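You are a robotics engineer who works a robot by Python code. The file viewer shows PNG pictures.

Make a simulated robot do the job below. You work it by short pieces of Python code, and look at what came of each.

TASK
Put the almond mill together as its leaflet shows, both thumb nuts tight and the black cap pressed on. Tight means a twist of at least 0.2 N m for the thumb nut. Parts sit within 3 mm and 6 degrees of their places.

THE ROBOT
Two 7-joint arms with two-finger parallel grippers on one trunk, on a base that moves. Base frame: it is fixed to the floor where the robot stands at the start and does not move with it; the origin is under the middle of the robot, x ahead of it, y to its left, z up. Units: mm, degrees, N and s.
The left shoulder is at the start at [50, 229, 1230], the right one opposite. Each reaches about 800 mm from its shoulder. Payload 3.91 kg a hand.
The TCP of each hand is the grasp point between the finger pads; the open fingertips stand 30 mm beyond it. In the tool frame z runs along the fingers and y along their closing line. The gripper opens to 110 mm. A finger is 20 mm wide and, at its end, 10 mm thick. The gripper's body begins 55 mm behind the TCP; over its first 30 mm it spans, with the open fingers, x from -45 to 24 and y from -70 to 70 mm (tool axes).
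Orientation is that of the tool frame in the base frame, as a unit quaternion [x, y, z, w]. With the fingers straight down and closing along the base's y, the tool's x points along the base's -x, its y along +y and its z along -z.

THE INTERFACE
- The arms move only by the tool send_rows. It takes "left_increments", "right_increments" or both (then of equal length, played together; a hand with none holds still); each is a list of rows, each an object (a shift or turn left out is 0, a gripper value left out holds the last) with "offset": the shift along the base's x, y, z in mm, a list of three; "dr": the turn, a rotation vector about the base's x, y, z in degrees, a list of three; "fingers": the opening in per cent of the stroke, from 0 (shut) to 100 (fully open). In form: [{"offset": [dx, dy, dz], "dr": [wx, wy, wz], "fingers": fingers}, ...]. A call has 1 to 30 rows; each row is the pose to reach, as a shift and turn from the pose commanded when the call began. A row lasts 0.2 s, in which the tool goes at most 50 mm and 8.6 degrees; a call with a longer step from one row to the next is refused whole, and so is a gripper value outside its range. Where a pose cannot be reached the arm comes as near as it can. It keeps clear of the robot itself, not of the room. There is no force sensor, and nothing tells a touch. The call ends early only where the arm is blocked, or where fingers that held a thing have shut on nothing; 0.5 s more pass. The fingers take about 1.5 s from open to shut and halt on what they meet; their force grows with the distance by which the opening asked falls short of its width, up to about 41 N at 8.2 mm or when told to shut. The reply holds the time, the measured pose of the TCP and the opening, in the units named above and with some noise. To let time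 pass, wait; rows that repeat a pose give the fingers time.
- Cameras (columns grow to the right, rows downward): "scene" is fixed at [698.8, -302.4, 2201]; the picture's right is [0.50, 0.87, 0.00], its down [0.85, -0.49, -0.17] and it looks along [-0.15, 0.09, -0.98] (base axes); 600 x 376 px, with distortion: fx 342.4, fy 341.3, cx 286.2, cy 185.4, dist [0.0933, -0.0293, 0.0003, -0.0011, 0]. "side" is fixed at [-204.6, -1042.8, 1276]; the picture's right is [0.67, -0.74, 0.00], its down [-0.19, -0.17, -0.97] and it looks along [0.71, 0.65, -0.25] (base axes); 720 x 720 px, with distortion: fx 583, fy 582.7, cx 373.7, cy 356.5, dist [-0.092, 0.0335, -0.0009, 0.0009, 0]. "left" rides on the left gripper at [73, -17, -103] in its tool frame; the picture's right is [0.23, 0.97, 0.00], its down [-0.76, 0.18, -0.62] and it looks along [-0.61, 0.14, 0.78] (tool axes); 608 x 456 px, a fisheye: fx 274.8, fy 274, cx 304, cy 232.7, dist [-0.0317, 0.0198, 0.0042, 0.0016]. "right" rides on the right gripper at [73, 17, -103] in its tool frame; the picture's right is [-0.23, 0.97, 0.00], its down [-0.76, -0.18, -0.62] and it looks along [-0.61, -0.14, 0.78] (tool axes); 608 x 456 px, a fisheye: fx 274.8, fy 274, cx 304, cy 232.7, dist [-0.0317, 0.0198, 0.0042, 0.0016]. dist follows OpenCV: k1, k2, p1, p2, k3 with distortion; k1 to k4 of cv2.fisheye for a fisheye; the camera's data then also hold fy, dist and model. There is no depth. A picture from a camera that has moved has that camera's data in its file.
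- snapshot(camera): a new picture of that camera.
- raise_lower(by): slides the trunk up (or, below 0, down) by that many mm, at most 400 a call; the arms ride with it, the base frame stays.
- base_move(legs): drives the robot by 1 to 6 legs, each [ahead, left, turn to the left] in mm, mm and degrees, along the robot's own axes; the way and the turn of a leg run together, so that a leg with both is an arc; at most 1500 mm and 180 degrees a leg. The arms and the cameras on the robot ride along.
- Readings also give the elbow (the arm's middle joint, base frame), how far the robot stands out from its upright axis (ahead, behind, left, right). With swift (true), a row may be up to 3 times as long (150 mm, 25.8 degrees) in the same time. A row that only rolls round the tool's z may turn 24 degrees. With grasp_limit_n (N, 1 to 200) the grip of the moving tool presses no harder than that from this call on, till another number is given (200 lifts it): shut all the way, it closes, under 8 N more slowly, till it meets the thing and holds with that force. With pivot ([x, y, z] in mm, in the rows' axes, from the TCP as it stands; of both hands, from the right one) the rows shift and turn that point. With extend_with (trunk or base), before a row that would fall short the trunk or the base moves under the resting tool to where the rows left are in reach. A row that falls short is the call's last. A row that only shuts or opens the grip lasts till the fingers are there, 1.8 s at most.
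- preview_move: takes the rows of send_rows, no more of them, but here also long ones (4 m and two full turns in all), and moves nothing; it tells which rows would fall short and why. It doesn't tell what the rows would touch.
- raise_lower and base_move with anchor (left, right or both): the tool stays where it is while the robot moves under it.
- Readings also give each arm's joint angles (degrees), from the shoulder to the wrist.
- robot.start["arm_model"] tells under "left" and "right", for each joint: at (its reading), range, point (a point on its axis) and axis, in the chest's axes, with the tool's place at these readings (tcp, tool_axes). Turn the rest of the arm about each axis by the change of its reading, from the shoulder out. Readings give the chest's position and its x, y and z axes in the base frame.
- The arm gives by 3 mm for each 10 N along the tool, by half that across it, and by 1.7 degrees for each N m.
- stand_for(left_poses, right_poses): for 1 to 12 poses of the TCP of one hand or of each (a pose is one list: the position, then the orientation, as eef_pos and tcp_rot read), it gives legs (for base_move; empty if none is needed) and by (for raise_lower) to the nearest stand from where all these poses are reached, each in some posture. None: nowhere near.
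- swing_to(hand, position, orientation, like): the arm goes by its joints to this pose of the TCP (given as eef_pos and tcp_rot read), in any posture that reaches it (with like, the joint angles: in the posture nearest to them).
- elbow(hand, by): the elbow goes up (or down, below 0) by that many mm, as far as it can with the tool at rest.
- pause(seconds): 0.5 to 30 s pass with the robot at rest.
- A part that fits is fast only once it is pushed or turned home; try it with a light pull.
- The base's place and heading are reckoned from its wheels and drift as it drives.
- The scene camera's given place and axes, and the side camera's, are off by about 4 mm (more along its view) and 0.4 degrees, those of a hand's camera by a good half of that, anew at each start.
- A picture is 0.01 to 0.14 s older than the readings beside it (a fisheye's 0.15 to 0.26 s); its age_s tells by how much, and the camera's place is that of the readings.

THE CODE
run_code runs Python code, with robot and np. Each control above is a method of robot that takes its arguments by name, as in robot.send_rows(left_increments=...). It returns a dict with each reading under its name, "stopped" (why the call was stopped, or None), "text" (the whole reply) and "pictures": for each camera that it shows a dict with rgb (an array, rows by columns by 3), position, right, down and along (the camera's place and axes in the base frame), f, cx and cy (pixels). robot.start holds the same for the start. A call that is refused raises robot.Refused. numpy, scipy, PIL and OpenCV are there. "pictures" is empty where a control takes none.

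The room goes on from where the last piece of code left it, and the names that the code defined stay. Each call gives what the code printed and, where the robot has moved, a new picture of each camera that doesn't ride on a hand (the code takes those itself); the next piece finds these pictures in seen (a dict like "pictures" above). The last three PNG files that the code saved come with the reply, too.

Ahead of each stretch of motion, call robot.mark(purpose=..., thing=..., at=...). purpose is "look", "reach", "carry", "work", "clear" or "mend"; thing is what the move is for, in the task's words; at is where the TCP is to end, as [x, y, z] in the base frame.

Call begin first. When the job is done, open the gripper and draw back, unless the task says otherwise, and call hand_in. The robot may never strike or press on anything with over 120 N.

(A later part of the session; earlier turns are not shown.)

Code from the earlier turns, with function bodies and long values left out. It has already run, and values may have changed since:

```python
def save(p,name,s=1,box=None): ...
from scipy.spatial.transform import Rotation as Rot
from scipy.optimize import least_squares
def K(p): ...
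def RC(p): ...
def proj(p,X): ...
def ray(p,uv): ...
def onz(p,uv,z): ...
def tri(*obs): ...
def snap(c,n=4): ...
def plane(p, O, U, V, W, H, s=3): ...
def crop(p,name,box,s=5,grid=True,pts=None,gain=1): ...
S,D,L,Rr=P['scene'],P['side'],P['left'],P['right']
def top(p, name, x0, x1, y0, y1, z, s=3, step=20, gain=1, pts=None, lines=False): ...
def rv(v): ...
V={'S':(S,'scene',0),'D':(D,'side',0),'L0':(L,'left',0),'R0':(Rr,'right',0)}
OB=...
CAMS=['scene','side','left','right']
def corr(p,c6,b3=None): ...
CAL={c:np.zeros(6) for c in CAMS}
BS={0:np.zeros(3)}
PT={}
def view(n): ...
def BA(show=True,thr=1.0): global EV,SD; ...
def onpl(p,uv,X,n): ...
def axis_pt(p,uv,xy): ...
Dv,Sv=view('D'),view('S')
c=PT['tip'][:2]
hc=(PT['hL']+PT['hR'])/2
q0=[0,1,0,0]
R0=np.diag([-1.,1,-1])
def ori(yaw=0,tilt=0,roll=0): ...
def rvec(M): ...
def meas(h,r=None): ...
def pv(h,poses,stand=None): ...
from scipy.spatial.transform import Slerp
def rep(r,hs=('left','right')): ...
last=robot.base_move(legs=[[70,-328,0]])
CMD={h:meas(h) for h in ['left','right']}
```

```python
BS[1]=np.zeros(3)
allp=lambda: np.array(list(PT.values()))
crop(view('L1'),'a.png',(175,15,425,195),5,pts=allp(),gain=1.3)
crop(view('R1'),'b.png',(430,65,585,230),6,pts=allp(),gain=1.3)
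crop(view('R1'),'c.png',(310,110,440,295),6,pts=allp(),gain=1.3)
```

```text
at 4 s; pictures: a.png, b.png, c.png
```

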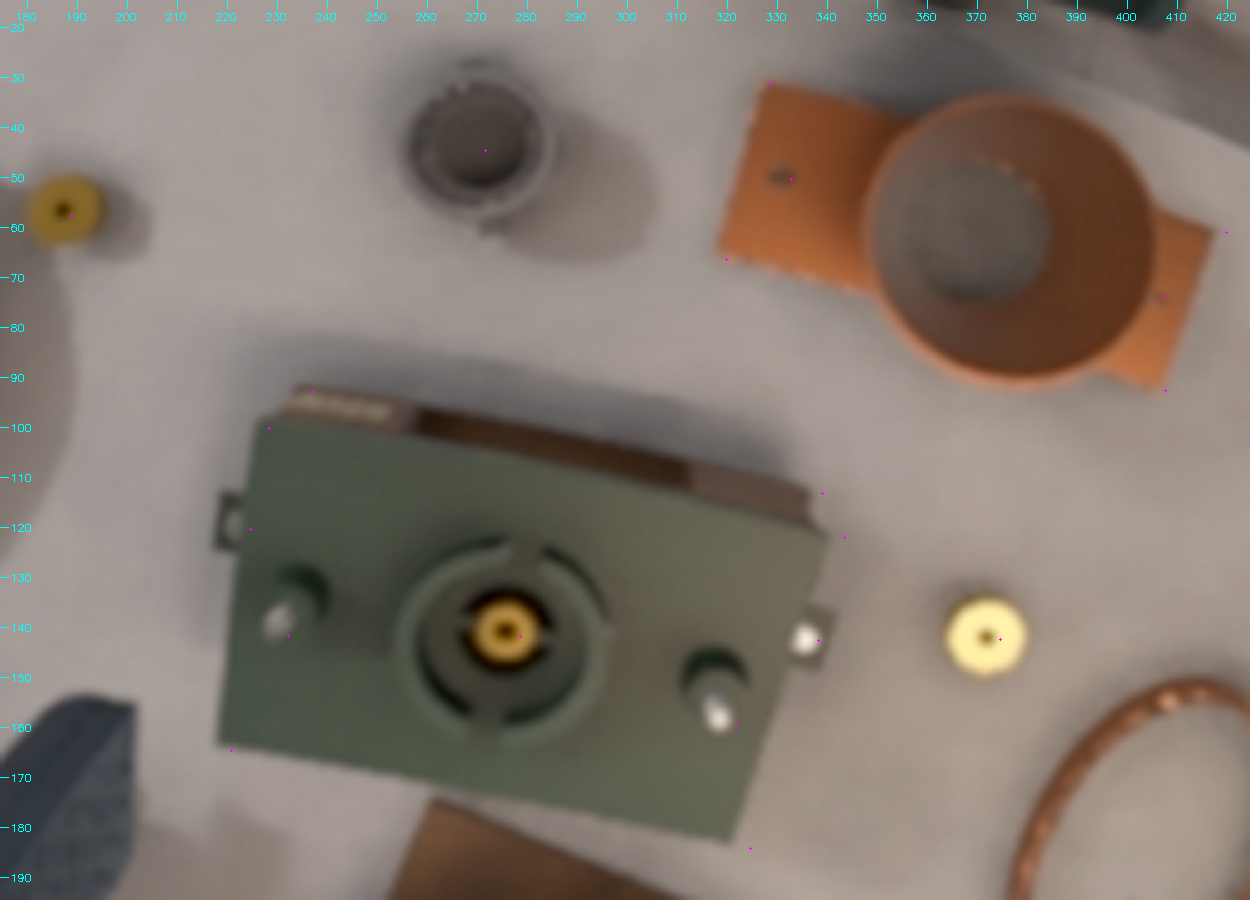

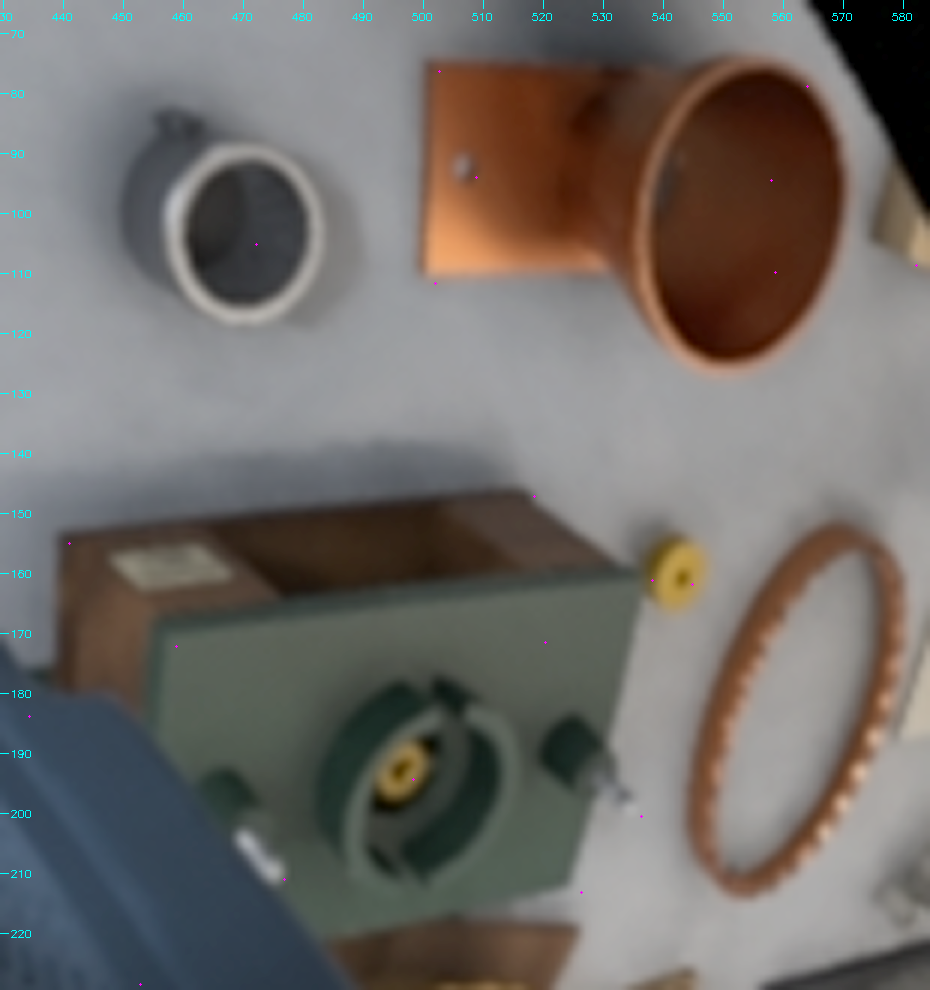

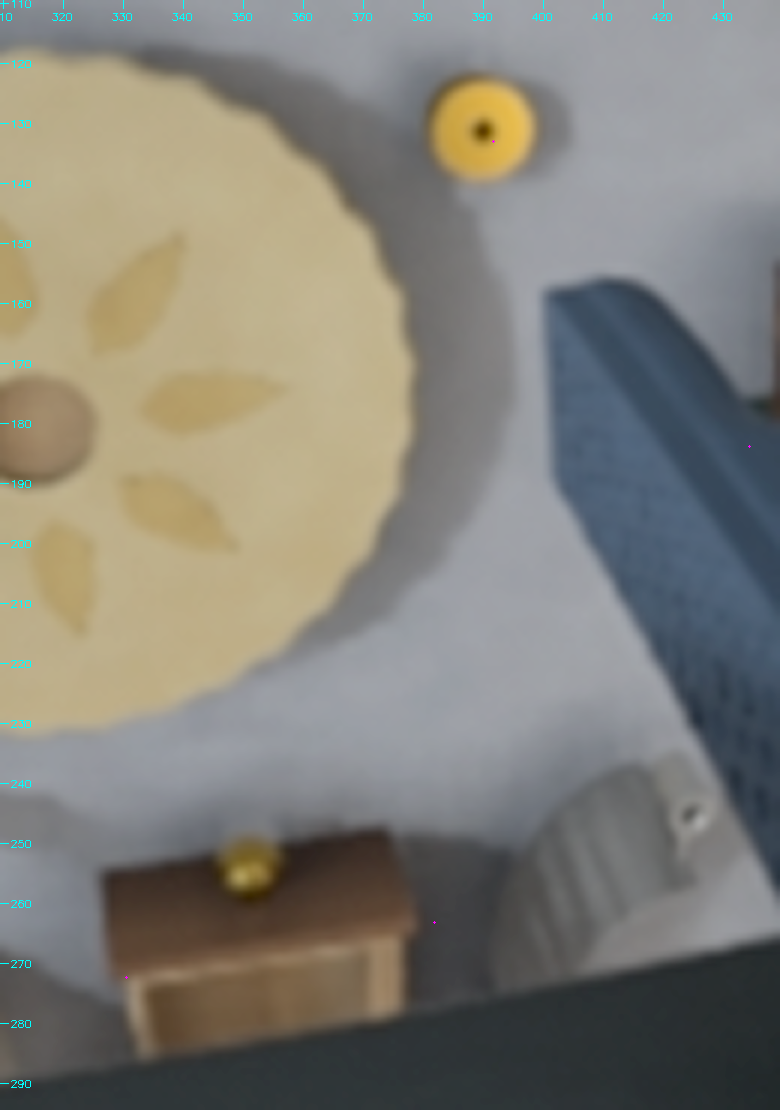

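```python
def ob(n,b0,s,**k):
    OB.setdefault(n,{}).update({a:(b0[0]+(v[0]+.5)/s-.5,b0[1]+(v[1]+.5)/s-.5) for a,v in k.items()})
ob('L1',(175,15),5,n1=(63,209.5),n2=(986.5,637),FR=(256,419),FL=(828,531),BR=(216,744),BL=(731,844),bush=(505.5,630.5),sR=(275,629),sL=(719,720),scL=(805,639),hR=(780,177),hFR=(762,79),hBR=(715,254),hFL=(1216,231),hBL=(1159,390),bFR=(297,384),bFL=(810,488),ring=(475,146))
ob('R1',(430,65),6,ring=(245,234),hR=(465,168),hFR=(427,60),hBR=(423,275),bush=(401,770),sR=(274,873),sL=(633,806),n2=(683,578),FR=(162,634),FL=(646,574),BL=(569,883),bFR=(56,535),bFL=(524,488))
ob('R1',(310,110),6,n1=(483,130.5),dbFR=(101,873),dbFL=(388,828))
for n in OB:
    for k in ['dFL','dFR']: OB[n].pop(k,None)
CUR=1; EV={}
def view(n):
    p,c,b=V[n]; return corr(p,CAL[c]+EV.get(n,0),BS.get(b,np.zeros(3)))
EXTRA=[]
def BA(show=True,thr=1.0):
    names=sorted({k for v in OB.values() for k in v}); names=[k for k in names if sum(k in v for v in OB.values())>1]
    for k in names:
        if k not in PT: PT[k]=tri(*[(view(n),OB[n][k]) for n in OB if k in OB[n]])[0]
    bs=sorted({V[n][2] for n in OB}-{1}); hv=[n for n in OB if V[n][1] in('left','right')]
    x0=np.r_[np.concatenate([CAL[c] for c in CAMS]),np.concatenate([np.zeros(0)]+[BS.get(b,np.zeros(3)) for b in bs]),np.zeros(6*len(hv)),np.concatenate([PT[k] for k in names])]
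    def un(x):
        cal={c:x[6*i:6*i+6] for i,c in enumerate(CAMS)};o=24
        B={b:x[o+3*i:o+3*i+3] for i,b in enumerate(bs)};B[1]=np.zeros(3);o+=3*len(bs)
        E={n:x[o+6*i:o+6*i+6] for i,n in enumerate(hv)};o+=6*len(hv)
        return cal,B,E,{k:x[o+3*i:o+3*i+3] for i,k in enumerate(names)}
    def f(x,rep=False):
        cal,B,E,pt=un(x);out=[]
        for n,o in OB.items():
            p,c,b=V[n]; q=corr(p,cal[c]+E.get(n,0),B[b])
            ks=[k for k in o if k in pt]
            if not ks: continue
            e=proj(q,[pt[k] for k in ks])-np.array([o[k] for k in ks])
            sg=np.array([0.2 if k in GOOD else 0.45 for k in ks])[:,None]
            out.append((e/sg).ravel())
            if rep: print(n,'rms %.2f'%np.sqrt((e**2).mean()),{k:v.round(1).tolist() for k,v in zip(ks,e) if np.abs(v).max()>thr})
        for c in CAMS: out.append(cal[c]/(np.array([4,4,7,.4,.4,.4]) if c in('scene','side') else np.array([2,2,3,.25,.25,.25])))
        for b in bs: out.append(B[b]/[15,15,1.5])
        for n in hv: out.append(E[n]/[.15,.15,.15,.04,.04,.04])
        for g in EXTRA: out.append(np.ravel(g(cal,pt)))
        return np.concatenate(out)
    s=least_squares(f,x0,loss='soft_l1',f_scale=2)
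    cal,B,E,pt=un(s.x);CAL.update(cal);BS.update(B);PT.update(pt)
    global EV,SD; EV=E
    SD=un(np.sqrt(np.diag(np.linalg.inv(s.jac.T@s.jac))))
    f(s.x,True)
    for c in CAMS: print(c,cal[c].round(2),SD[0][c].round(2))
    for b in bs: print('base',b,B[b].round(2))
    if show:
        for k in (names if show is True else show): print(k,pt[k].round(1),SD[3][k].round(1))
GOOD={'n1','n2','bush','hR','hL'}
BA()
```

```text
D rms 0.30 {'wFR': [-1.2, 0.4]}
S rms 0.25 {}
L0 rms 0.41 {'FL': [-1.7, 0.9], 'sR': [-1.2, 0.2]}
R0 rms 0.26 {'sR': [1.0, 0.5]}
L1 rms 0.16 {}
R1 rms 0.20 {}
scene [-0.63  0.65 -4.67 -0.15  0.07 -0.21] [3.5  3.5  4.88 0.17 0.16 0.17]
side [-0.08 -1.51 -0.21 -0.08 -0.1  -0.21] [2.77 3.03 4.4  0.18 0.15 0.15]
left [-1.04  0.21 -1.75  0.08  0.09  0.26] [1.68 1.58 2.16 0.18 0.12 0.12]
right [ 1.21 -1.22  2.05  0.03  0.09  0.01] [1.61 1.58 2.09 0.17 0.14 0.13]
base 0 [-2.03 -3.24 -0.44]
BL [ 609.2 -347.4  929.5] [2.6 2.1 3.1]
BR [ 604.2 -522.2  931.2] [2.5 1.8 3. ]
FL [ 497.4 -344.8  928.7] [2.3 2.1 3. ]
FR [ 493.9 -519.7  930.6] [2.2 1.7 2.8]
bFL [ 497.9 -344.   867. ] [2.4 2.1 3.2]
bFR [ 493.4 -521.7  866.9] [2.3 1.8 3.1]
bush [ 549.2 -434.   931.7] [2.3 1.9 2.8]
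dBL [ 777.2 -664.9  911. ] [3.2 2.2 3.4]
dBR [ 773.6 -751.   912. ] [3.2 2.3 3.4]
dbFL [ 674.5 -655.2  867.8] [3.7 2.1 3.8]
dbFR [ 671.8 -753.5  867. ] [3.5 2.1 3.6]
hBL [ 426.3 -235.7  867.5] [2.4 2.4 3.4]
hBR [ 424.5 -394.3  868.1] [2.2 2.  3.1]
hFL [ 363.7 -234.2  868.4] [2.3 2.4 3.1]
hFR [ 361.4 -393.7  868.1] [2.2 1.9 3. ]
hL [ 394.5 -248.6  869. ] [2.3 2.3 3.1]
hR [ 392.7 -380.3  869.3] [2.2 1.9 3. ]
n1 [ 436.5 -609.3  880.1] [2.1 1.6 2.9]
n2 [ 531.5 -270.9  879.6] [2.4 2.3 3.1]
ring [ 402.3 -474.2  892.5] [2.1 1.8 2.9]
sL [ 551.2 -367.6  966.5] [2.3 2.  2.8]
sR [ 547.5 -499.   965.5] [2.3 1.8 2.8]
scL [ 551.3 -332.   870.6] [2.6 2.2 3.4]
scR [ 546.1 -536.4  871.5] [2.7 2.  3.3]
tip [ 394.4 -146.7 1006.5] [2.3 2.7 2.7]
wBL [ 431.8 -123.   883.6] [2.6 2.8 3.5]
wBR [ 418.7 -183.   884.2] [2.5 2.6 3.2]
wFL [ 371.3 -110.5  884.2] [2.5 2.9 3.2]
wFR [ 359.3 -170.2  885. ] [2.4 2.7 3.1]
at 4 s; pictures: none, as the robot has not moved
```

```python
HE={'left':[],'right':[]}
def addHE(h,r,q):
    p,M=meas(h,r); HE[h].append((M.T@(q['position']-p),M.T@RC(q)))
addHE('left',robot.start,L);addHE('right',robot.start,Rr);addHE('left',last,V['L1'][0]);addHE('right',last,V['R1'][0])
def he(h): return np.mean([a for a,b in HE[h]],0),Rot.from_matrix([b for a,b in HE[h]]).mean().as_matrix()
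def toolpose(h,q):
    t,Mc=he(h); M=RC(q)@Mc.T; return q['position']-M@t,M
def seg(a,b,n=20): return np.linspace(np.array(a,float),np.array(b,float),n)
def fingers_pts(w):
    o=[]
    for s in(-1,1):
        y=s*w/2
        o+=[seg([10,y,30],[-10,y,30]),seg([10,y,30],[10,y,-30],30),seg([-10,y,30],[-10,y,-30],30),seg([10,y,30],[10,y+10*s,30],10)]
    return np.vstack(o)
for h,n,f in (('left','L1','a.png'),('right','R1','b.png')):
    p,M=toolpose(h,V[n][0]); X=p+fingers_pts(110)@M.T
    a=crop(view(n),None,(90,140,230,320),5,pts=X,gain=1.5);b=crop(view(n),None,(375,140,515,320),5,pts=X,gain=1.5)
    save(np.hstack([a,b]),f)
```

```text
at 4 s; pictures: a.png, b.png
```

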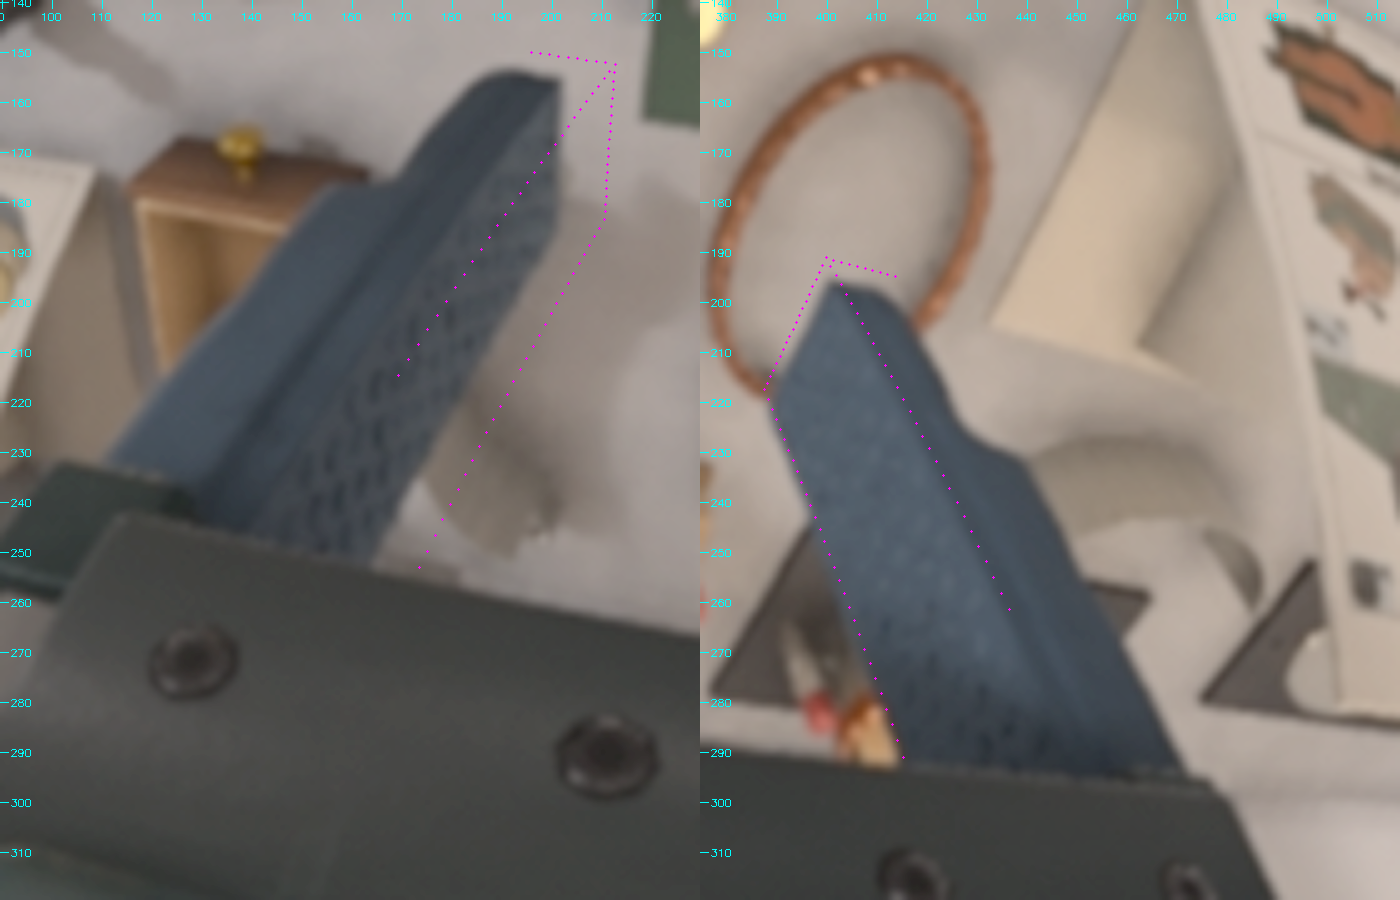

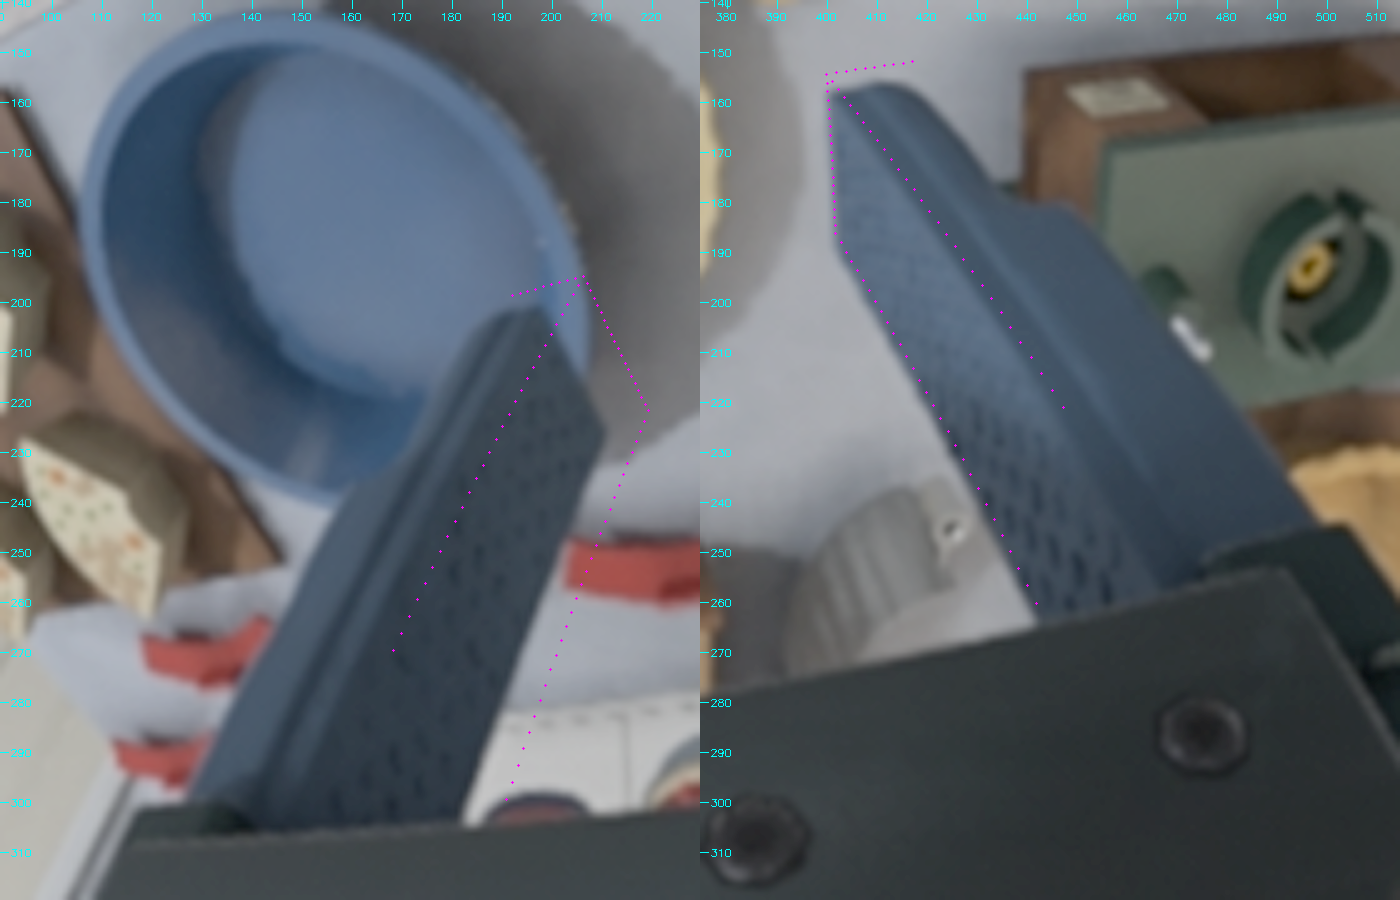

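```python
from scipy.ndimage import uniform_filter1d
def path(h,wps,v=42,w=7.5,blend=30):
    ps=[CMD[h][0]]+[np.array(a[0],float) for a in wps]; Ms=[CMD[h][1]]+[a[1] for a in wps]
    fs=[a[2] if len(a)>2 else None for a in wps]
    vs=[a[3] if len(a)>3 else v for a in wps]
    d=[max(np.linalg.norm(ps[i+1]-ps[i])/vs[i],np.linalg.norm(rvec(Ms[i+1]@Ms[i].T))/w,1e-3) for i in range(len(wps))]
    s=np.r_[0,np.cumsum(d)]; sl=Slerp(s,Rot.from_matrix(Ms)); ps=np.array(ps)
    lin=lambda t: np.array([np.interp(t,s,ps[:,k]) for k in range(3)])
    def at(t):
        t=min(max(t,0),s[-1]); p=lin(t)
        for i in range(1,len(s)-1):
            a=min(d[i-1]/2,blend/vs[i-1]);b=min(d[i]/2,blend/vs[i])
            if blend>0 and s[i]-a<t<s[i]+b:
                u=(t-s[i]+a)/(a+b); p=(1-u)**2*lin(s[i]-a)+2*u*(1-u)*ps[i]+u*u*lin(s[i]+b)
        return p,sl(t).as_matrix(),fs[min(max(np.searchsorted(s,t-1e-9)-1,0),len(fs)-1)]
    return s[-1],at
def plan(left=None,right=None,**k):
    H={h:path(h,w_,**k) for h,w_ in (('left',left),('right',right)) if w_}
    T=max(a[0] for a in H.values()); n=int(np.ceil(T-1e-6))
    if n>=3: n+=1; wt=np.ones(n); wt[0]=wt[-1]=.5
    else: n=max(n,1); wt=np.ones(n)
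    u=np.cumsum(wt)/wt.sum()
    return {h:[a[1](t*a[0]) for t in u] for h,a in H.items()}
def torows(h,seq):
    p0,M0=CMD[h];rows=[]
    for p,M,f in seq:
        r=dict(offset=(p-p0).round(3).tolist(),dr=rvec(M@M0.T).round(4).tolist())
        if f is not None: r['fingers']=float(f)
        rows.append(r)
    return rows
def play(Q,dry=False,quiet=False,**kw):
    global last
    n=len(next(iter(Q.values())))
    if dry:
        st=-(-n//30); idx=list(range(n-1,-1,-st))[::-1]
        t=robot.preview_move(**{h+'_increments':torows(h,[q[i] for i in idx]) for h,q in Q.items()})['text'];print(n,'rows:',t);return t=='every row is in reach'
    for i in range(0,n,30):
        last=robot.send_rows(**{h+'_increments':torows(h,q[i:i+30]) for h,q in Q.items()},**kw)
        for h,q in Q.items(): CMD[h]=q[i:i+30][-1][:2]
        if last['stopped']:
            print('STOPPED',last['text'])
            for h in Q: CMD[h]=meas(h)
            raise RuntimeError('stopped')
    if not quiet: rep(last,list(Q))
    return last
def go(left=None,right=None,dry=False,v=42,w=7.5,blend=30,quiet=False,**kw):
    return play(plan(left,right,v=v,w=w,blend=blend),dry,quiet,**kw)
def grip(h,f,**kw): return play({h:[CMD[h]+(f,)]},**kw)
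def look(h,n,k=4):
    q=snap(h,k);V[n]=(q,h,CUR);addHE(h,last,q)
    p,M=toolpose(h,q);print(n,'tool',p.round(2),'err',(p-CMD[h][0]).round(2),rvec(M@CMD[h][1].T).round(2))
    return view(n)
def hd(a): return np.array([np.cos(np.radians(a)),np.sin(np.radians(a)),0])
Z=np.array([0,0,1.])
ringG=np.r_[PT['ring'][:2],892.5-11.5+31.2]+7.5*hd(85)
Lw=[(ringG+Z*65,ori(85,-28),66)]
Rw=[([660,-703,985],ori(-1.8,15),100)]
if go(Lw,Rw,dry=True):
    robot.mark(purpose='reach',thing='burr ring and drawer',at=ringG.tolist())
    go(Lw,Rw)
    a=look('left','L2');b=look('right','R2')
    crop(a,'a.png',(0,0,608,456),2,pts=allp());crop(b,'b.png',(0,0,608,456),2,pts=allp())
```

```text
13 rows: every row is in reach
t 6.6 stopped: None base [67.7, -332.0, -0.7] chest [68.0, -330.6, 1230.0]
  left [ 403.6 -467.5  978.6] err [ 0.7 -0.7  1.4] [-0.19 -0.07  0.01] w 72.9 j [110.3, -3.0, -124.9, 103.1, -74.7, 23.9, 0.3]
  right [ 659.8 -706.   985.7] err [-0.2 -3.   0.7] [0.09 0.41 0.31] w 110.2 j [61.0, 43.9, -49.8, 69.9, -120.2, 85.7, -163.1]
L2 tool [ 403.87 -470.33  978.06] err [ 0.95 -3.55  0.86] [-0.15 -0.09 -0.03]
R2 tool [ 660.07 -704.88  985.88] err [ 0.07 -1.88  0.88] [0.11 0.36 0.27]
at 7 s; pictures: scene, side, a.png, b.png
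```

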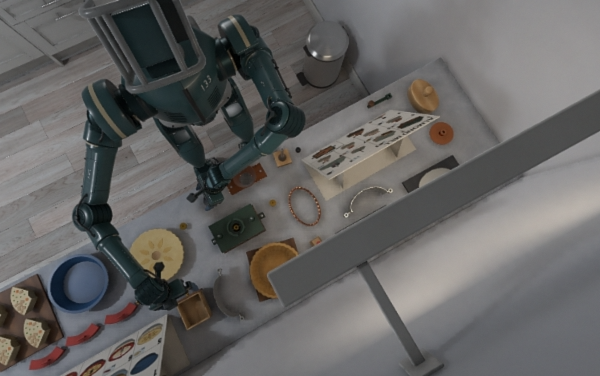

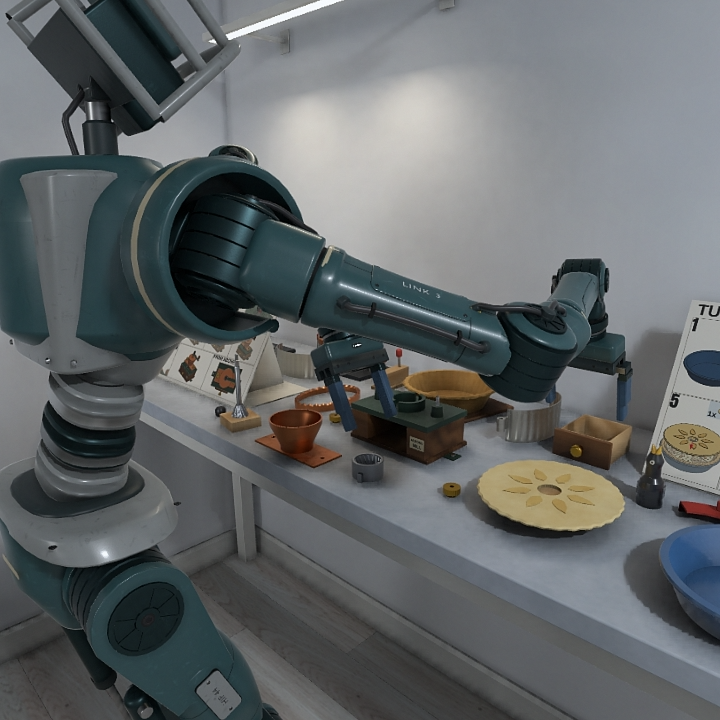

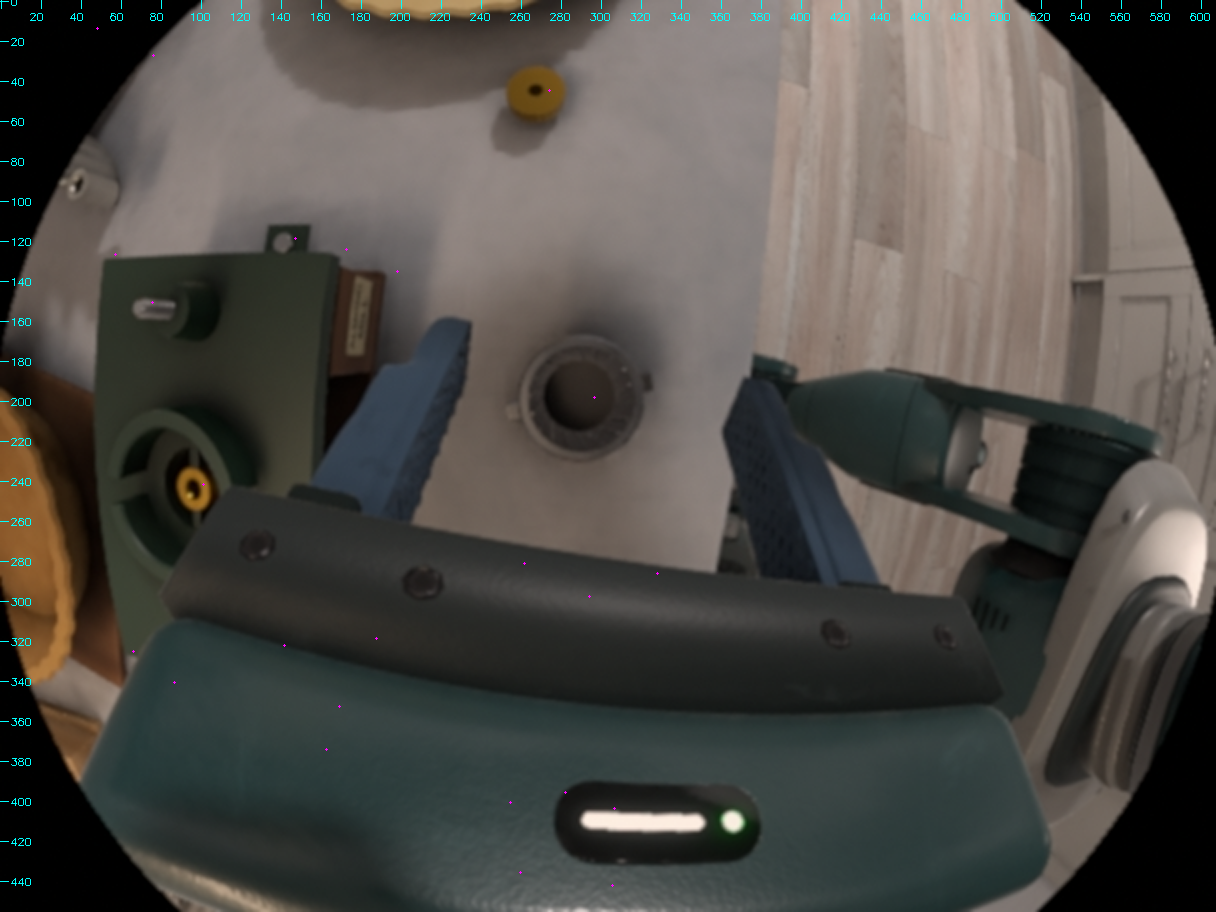

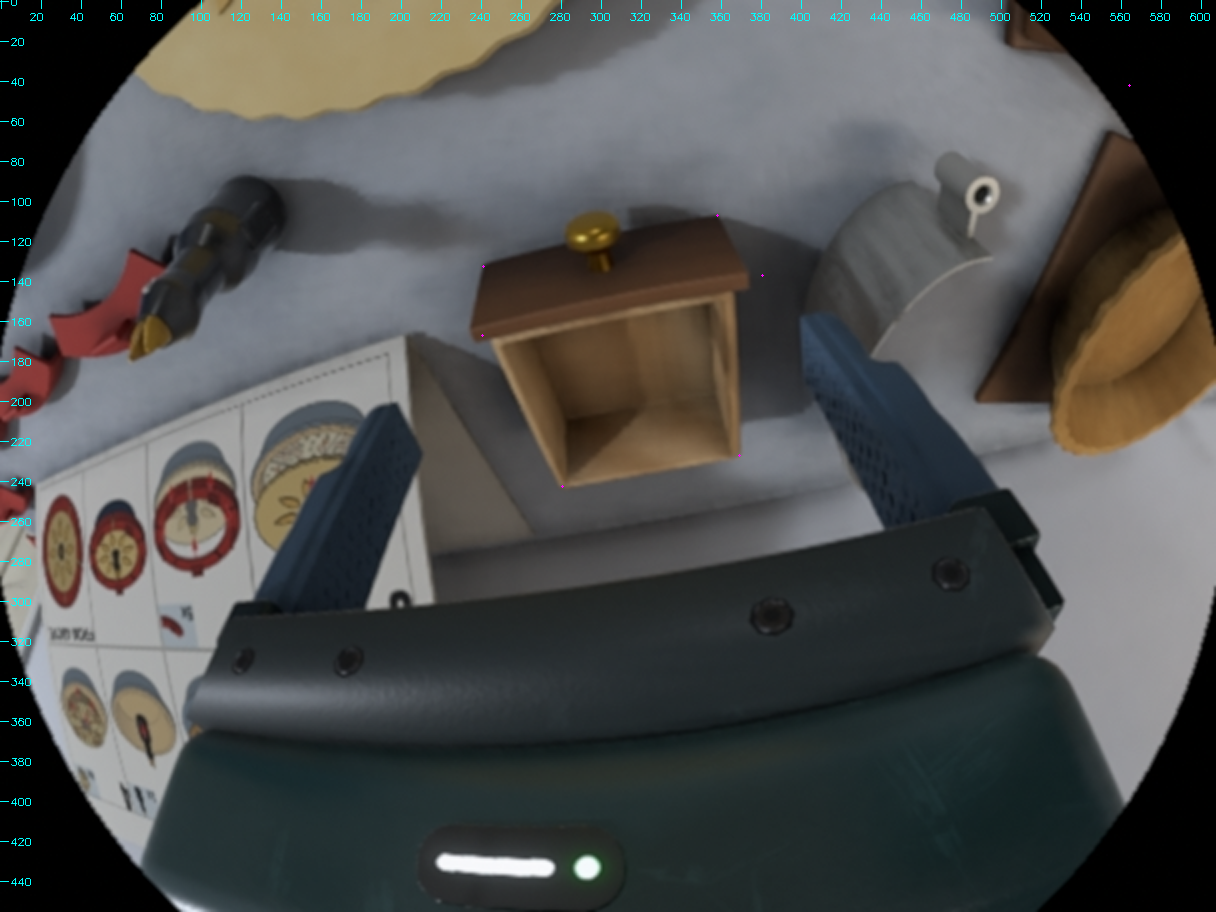

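```python
for h in HE:
    for t,M in HE[h]: print(h,t.round(2),rvec(M@HE[h][0][1].T).round(2))
for h in HE:
    for i in range(3):
        p=robot.snapshot(camera=h)['pictures'][h];print(p['position'],p['along'])
print(last['text'])
crop(view('L2'),'a.png',(40,100,220,280),6,gain=1.5)
crop(view('L2'),'b.png',(220,20,390,245),5,gain=1.5)
crop(view('R2'),'c.png',(220,95,390,255),6,gain=1.4)
```

```text
left [  71.31  -17.   -105.26] [0. 0. 0.]
left [  71.7   -17.37 -105.37] [-0.05  0.02  0.17]
left [  74.94  -17.89 -102.53] [-0.03 -0.06  0.14]
right [  71.47   16.74 -103.  ] [0. 0. 0.]
right [  72.85   15.43 -103.85] [ 0.01  0.02 -0.28]
right [  71.84   17.83 -103.51] [-0.02 -0.05 -0.07]
[ 419.7 -486.6 1104.4] [-0.1237  0.1794 -0.9759]
[ 419.7 -486.6 1104.4] [-0.1237  0.1794 -0.9759]
[ 419.7 -486.6 1104.4] [-0.1237  0.1794 -0.9759]
[ 564.7 -685.8 1067.8] [ 0.7808 -0.1622 -0.6033]
[ 564.7 -685.8 1067.8] [ 0.7808 -0.1622 -0.6033]
[ 564.7 -685.8 1067.8] [ 0.7808 -0.1622 -0.6033]
clock: 6.6
left_eef_pos: [403.6, -467.5, 978.6]
left_tcp_rot: [-0.655, 0.715, -0.165, -0.179]
left_gripper_width: 72.9
left_joint angles: [110.3, -3.0, -124.9, 103.1, -74.7, 23.9, 0.3]
left_elbow: [413.9, -139.3, 1325.5]
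right_eef_pos: [659.8, -706.0, 985.7]
right_tcp_rot: [0.013, 0.992, -0.001, 0.127]
right_gripper_width: 110.2
right_joint angles: [61.0, 43.9, -49.8, 69.9, -120.2, 85.7, -163.1]
right_elbow: [319.8, -767.6, 1126.6]
left joints allow a turn about the tool's z of: [170.0, -240.0]
right joints allow a turn about the tool's z of: [350.0, -10.0]
trunk travel left (down, up): [-450.0, 53.0]
robot x, y, heading: [67.7, -332.0, -0.7]
stands out: [628.0, 295.0, 295.0, 504.0]
chest position: [68.0, -330.6, 1230.0]
chest axes: [[0.9999, -0.014, 0.0], [0.014, 0.9999, -0.0002], [0.0, 0.0002, 1.0]]
at 7 s; pictures: a.png, b.png, c.png
```

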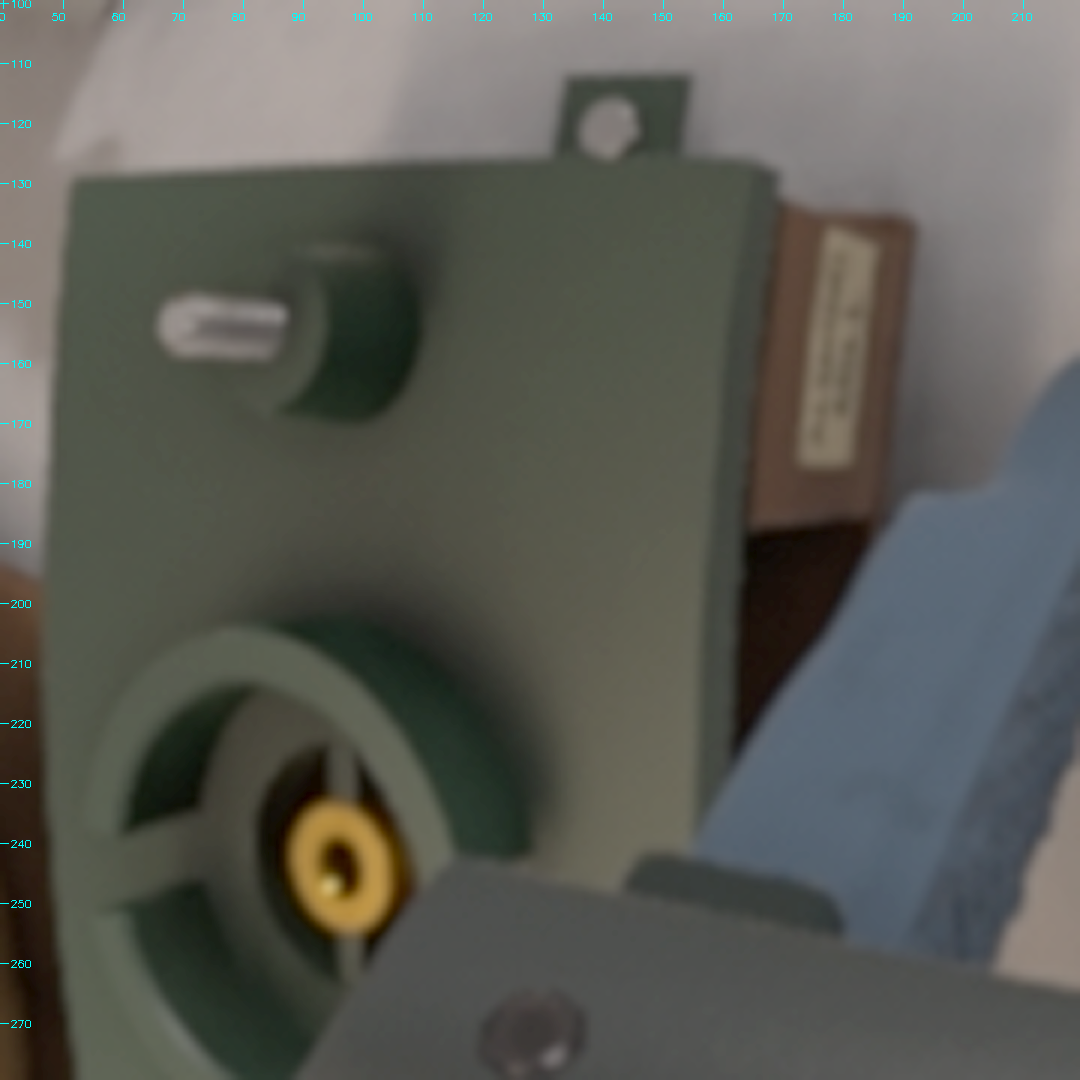

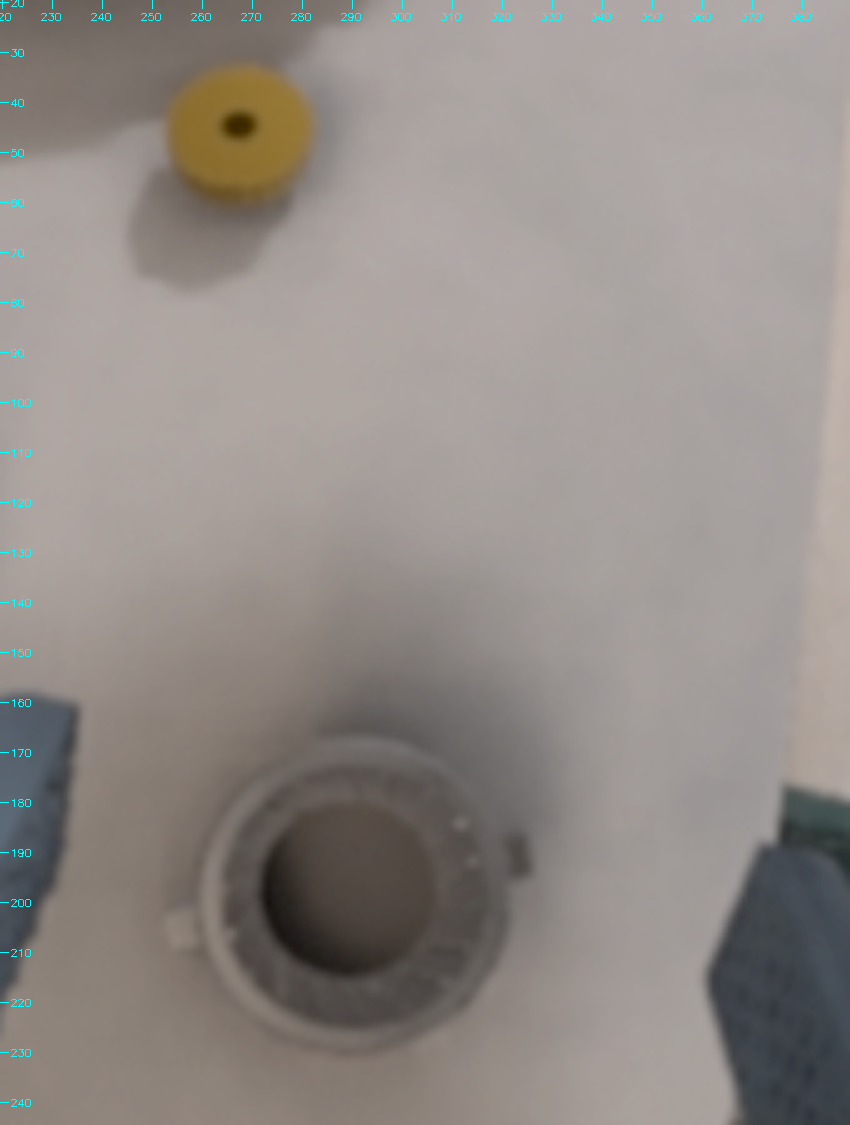

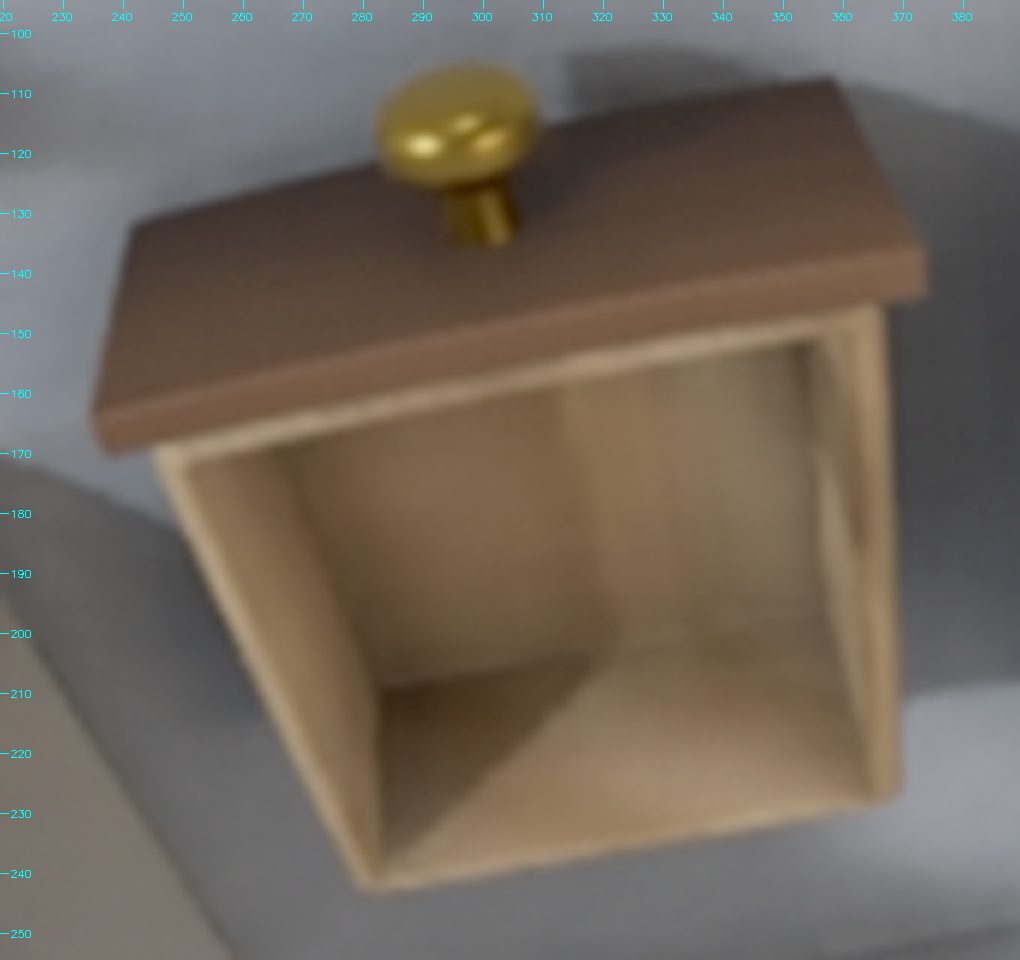

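```python
RD={}
for h,ns in (('left',['L0','L1','L2']),('right',['R0','R1','R2'])):
    for n,(t,Mc) in zip(ns,HE[h]):
        q=V[n][0];M=RC(q)@Mc.T;RD[n]=(q['position']-M@t,M)
ob('L2',(40,100),6,BR=(72,178),FR=(751,158),sR=(170,326),bush=(339,866),scR=(607,127),bFR=(918,223))
ob('L2',(220,20),5,n1=(239,124.5),ring=(355,896))
ob('R2',(220,95),6,dbFR=(130,223),dbFL=(835,75),dBR=(362,894),dBL=(903,799))
FO=[('left',110,-1,1,(201.8,155.5)),('left',110,-1,-1,(201.5,185)),('left',110,1,1,(401,195.8)),('left',110,1,-1,(388.6,220.5)),
('right',110,-1,1,(197.7,200.3)),('right',110,-1,-1,(210.9,225.6)),('right',110,1,1,(400,157.8)),('right',110,1,-1,(401.6,189)),
('left',72.7,-1,1,(235.6,160.3)),('left',72.7,1,1,(371.7,188.3)),('left',72.7,1,-1,(360.7,214.6))]
def nomM(s):
    M=np.array([[.228*s,.9737,0],[-.7615,.178*s,-.623],[-.607,.142*s,.782]]).T;u,_,v=np.linalg.svd(M);return u@v
NOM={'left':(np.array([73,-17,-103.]),nomM(1)),'right':(np.array([73,17,-103.]),nomM(-1))}
def mk(p,pos,M):
    q=dict(p);q['position']=pos;q['right'],q['down'],q['along']=M.T;q['M']=M;return q
def RC(p):
    if 'M' in p: return p['M']
    M=np.array([p['right'],p['down'],p['along']]).T
    u,s,v=np.linalg.svd(M); return u@v
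PAR={}
def par(k,n,x0=None):
    if k not in PAR: PAR[k]=np.zeros(n) if x0 is None else np.array(x0,float)
    return k
def mount(h,m): return NOM[h][0]+m[:3],rv(m[3:])@NOM[h][1]
def bmap(pos,M,b):
    Zr=rv([0,0,b[2]]); c=np.array([550,-430,0.]); return Zr@(pos-c)+c+[b[0],b[1],0],Zr@M
def camof(n,m,e,b):
    p,c,_=V[n]
    if c in('scene','side'):
        M=RC(p);pos=p['position']+M@m[:3];M=M@rv(m[3:])
    else:
        t,Mc=mount(c,m);T=rv(e[3:])@RD[n][1];pos=RD[n][0]+e[:3]+T@t;M=T@Mc
    return mk(p,*bmap(pos,M,b))
SG=dict(given=0.3,givenrot=0.06,read=0.7,readrot=0.12,finger=0.6)
def BA(show=None,thr=1.0,quiet=False):
    names=sorted({k for v in OB.values() for k in v}); names=[k for k in names if sum(k in v for v in OB.values())>1]
    F=[]
    for k in names:
        if k not in PT: PT[k]=tri(*[(view(n),OB[n][k]) for n in OB if k in OB[n]])[0]
        par('p'+k,3,PT[k])
    for c in CAMS:
        sg=np.array([4,4,7,.4,.4,.4]) if c in('scene','side') else np.array([2.5,2.5,2.5,.8,.8,.8])
        F.append(([par('m'+c,6)],lambda m,sg=sg:m/sg,None))
    for b in {v[2] for v in V.values()}:
        F.append(([par('b%d'%b,3)],lambda x,b=b:x/(np.array([15,15,1.5]) if b!=1 else 1e-3),None))
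    F.append(([par('e0',6)],lambda x:x,None))
    for h in NOM: F.append(([par('g'+h,12)],lambda g:g/[3,3,3,1,1,1,3,3,3,.3,.3,.3],None))
    for n in RD:
        q,h,b=V[n]
        F.append(([par('e'+n,6)],lambda e:e/np.repeat([SG['read'],SG['readrot']],3),None))
        def fg(e,g,n=n,h=h,q=q,Mq=RC(q)):
            T=rv(e[3:])@RD[n][1];t,Mc=mount(h,g[:6])
            return np.r_[(RD[n][0]+e[:3]+T@t+g[6:9]-q['position'])/SG['given'],rvec(rv(g[9:])@T@Mc@Mq.T)/SG['givenrot']]
        F.append((['e'+n,'g'+h],fg,None))
    for n,o in OB.items():
        p,c,b=V[n];ks=[k for k in o if k in names]
        if not ks: continue
        uv=np.array([o[k] for k in ks]);sg=np.array([0.25 if k in GOOD else 0.55 for k in ks])[:,None]
        F.append((['m'+c,'e'+n if n in RD else 'e0','b%d'%b]+['p'+k for k in ks],lambda m,e,b,*X,n=n,uv=uv,sg=sg:((proj(camof(n,m,e,b),X)-uv)/sg).ravel(),(n,ks,sg)))
    F.append(([par('fg',3)],lambda x:x/[1,3,2],None))
    def ff(ml,mr,g):
        o=[]
        for h,w,sy,sx,uv in FO:
            q=mk(L,*mount(h,ml if h=='left' else mr));o.append(proj(q,[sx*(10+g[0]),sy*(w/2+g[1]),30+g[2]])[0]-uv)
        return np.ravel(o)/SG['finger']
    F.append((['mleft','mright','fg'],ff,('fingers',[str(a[:4]) for a in FO],SG['finger'])))
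    F+=EXTRA
    keys=sorted({k for f in F for k in f[0]});off=dict(zip(keys,np.cumsum([0]+[len(PAR[k]) for k in keys])));N=sum(len(PAR[k]) for k in keys)
    for it in range(6):
        H=np.zeros((N,N));g=np.zeros(N);cost=0
        for ks,f,_ in F:
            a=[PAR[k].copy() for k in ks];r0=f(*a);J=[];ix=[]
            for i,k in enumerate(ks):
                for j in range(len(a[i])):
                    a[i][j]+=1e-4;J.append((f(*a)-r0)/1e-4);a[i][j]-=1e-4;ix.append(off[k]+j)
            J=np.array(J);w=1/np.sqrt(1+(r0/2)**2);H[np.ix_(ix,ix)]+=(J*w)@J.T;g[ix]+=(J*w)@r0;cost+=(w*r0**2).sum()
        dx=np.linalg.solve(H,-g)
        for k in keys: PAR[k]=PAR[k]+dx[off[k]:off[k]+len(PAR[k])]
        if np.abs(dx).max()<0.02: break
    sd=np.sqrt(np.diag(np.linalg.inv(H)));sdv=lambda k:sd[off[k]:off[k]+len(PAR[k])]
    for k in names: PT[k]=PAR['p'+k]
    print('cost',round(cost,1))
    for ks,f,i in F:
        if i:
            e=f(*[PAR[k] for k in ks]).reshape(-1,2)*i[2]
            bad={k:v.round(1).tolist() for k,v in zip(i[1],e) if np.abs(v).max()>thr}
            if bad or not quiet: print(i[0],'rms %.2f'%np.sqrt((e**2).mean()),bad)
    for k in keys:
        if k[0]!='p' and k not in('e0','b1') and not(quiet and k[0] in 'eg'): print(k,PAR[k].round(2),sdv(k).round(2) if k[0]!='e' else '')
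    for k in (names if show is True else show or []): print(k,PT[k].round(1),sdv('p'+k).round(1))
def view(n):
    p,c,b=V[n];return camof(n,PAR['m'+c],PAR.get('e'+n,np.zeros(6)),PAR.get('b%d'%b,np.zeros(3)))
EXTRA=[]
SG['finger']=100;BA(['bush','ring','n1','dBL'])
SG['finger']=.6;BA(True)
```

```text
Traceback (most recent call last):
  File "code17", line 95, in <module>
    SG['finger']=100;BA(['bush','ring','n1','dBL'])
                     ~~^^^^^^^^^^^^^^^^^^^^^^^^^^^^
  File "code17", line 78, in BA
    dx=np.linalg.solve(H,-g)
numpy.linalg.LinAlgError: Singular matrix
at 7 s; pictures: none, as the robot has not moved
```

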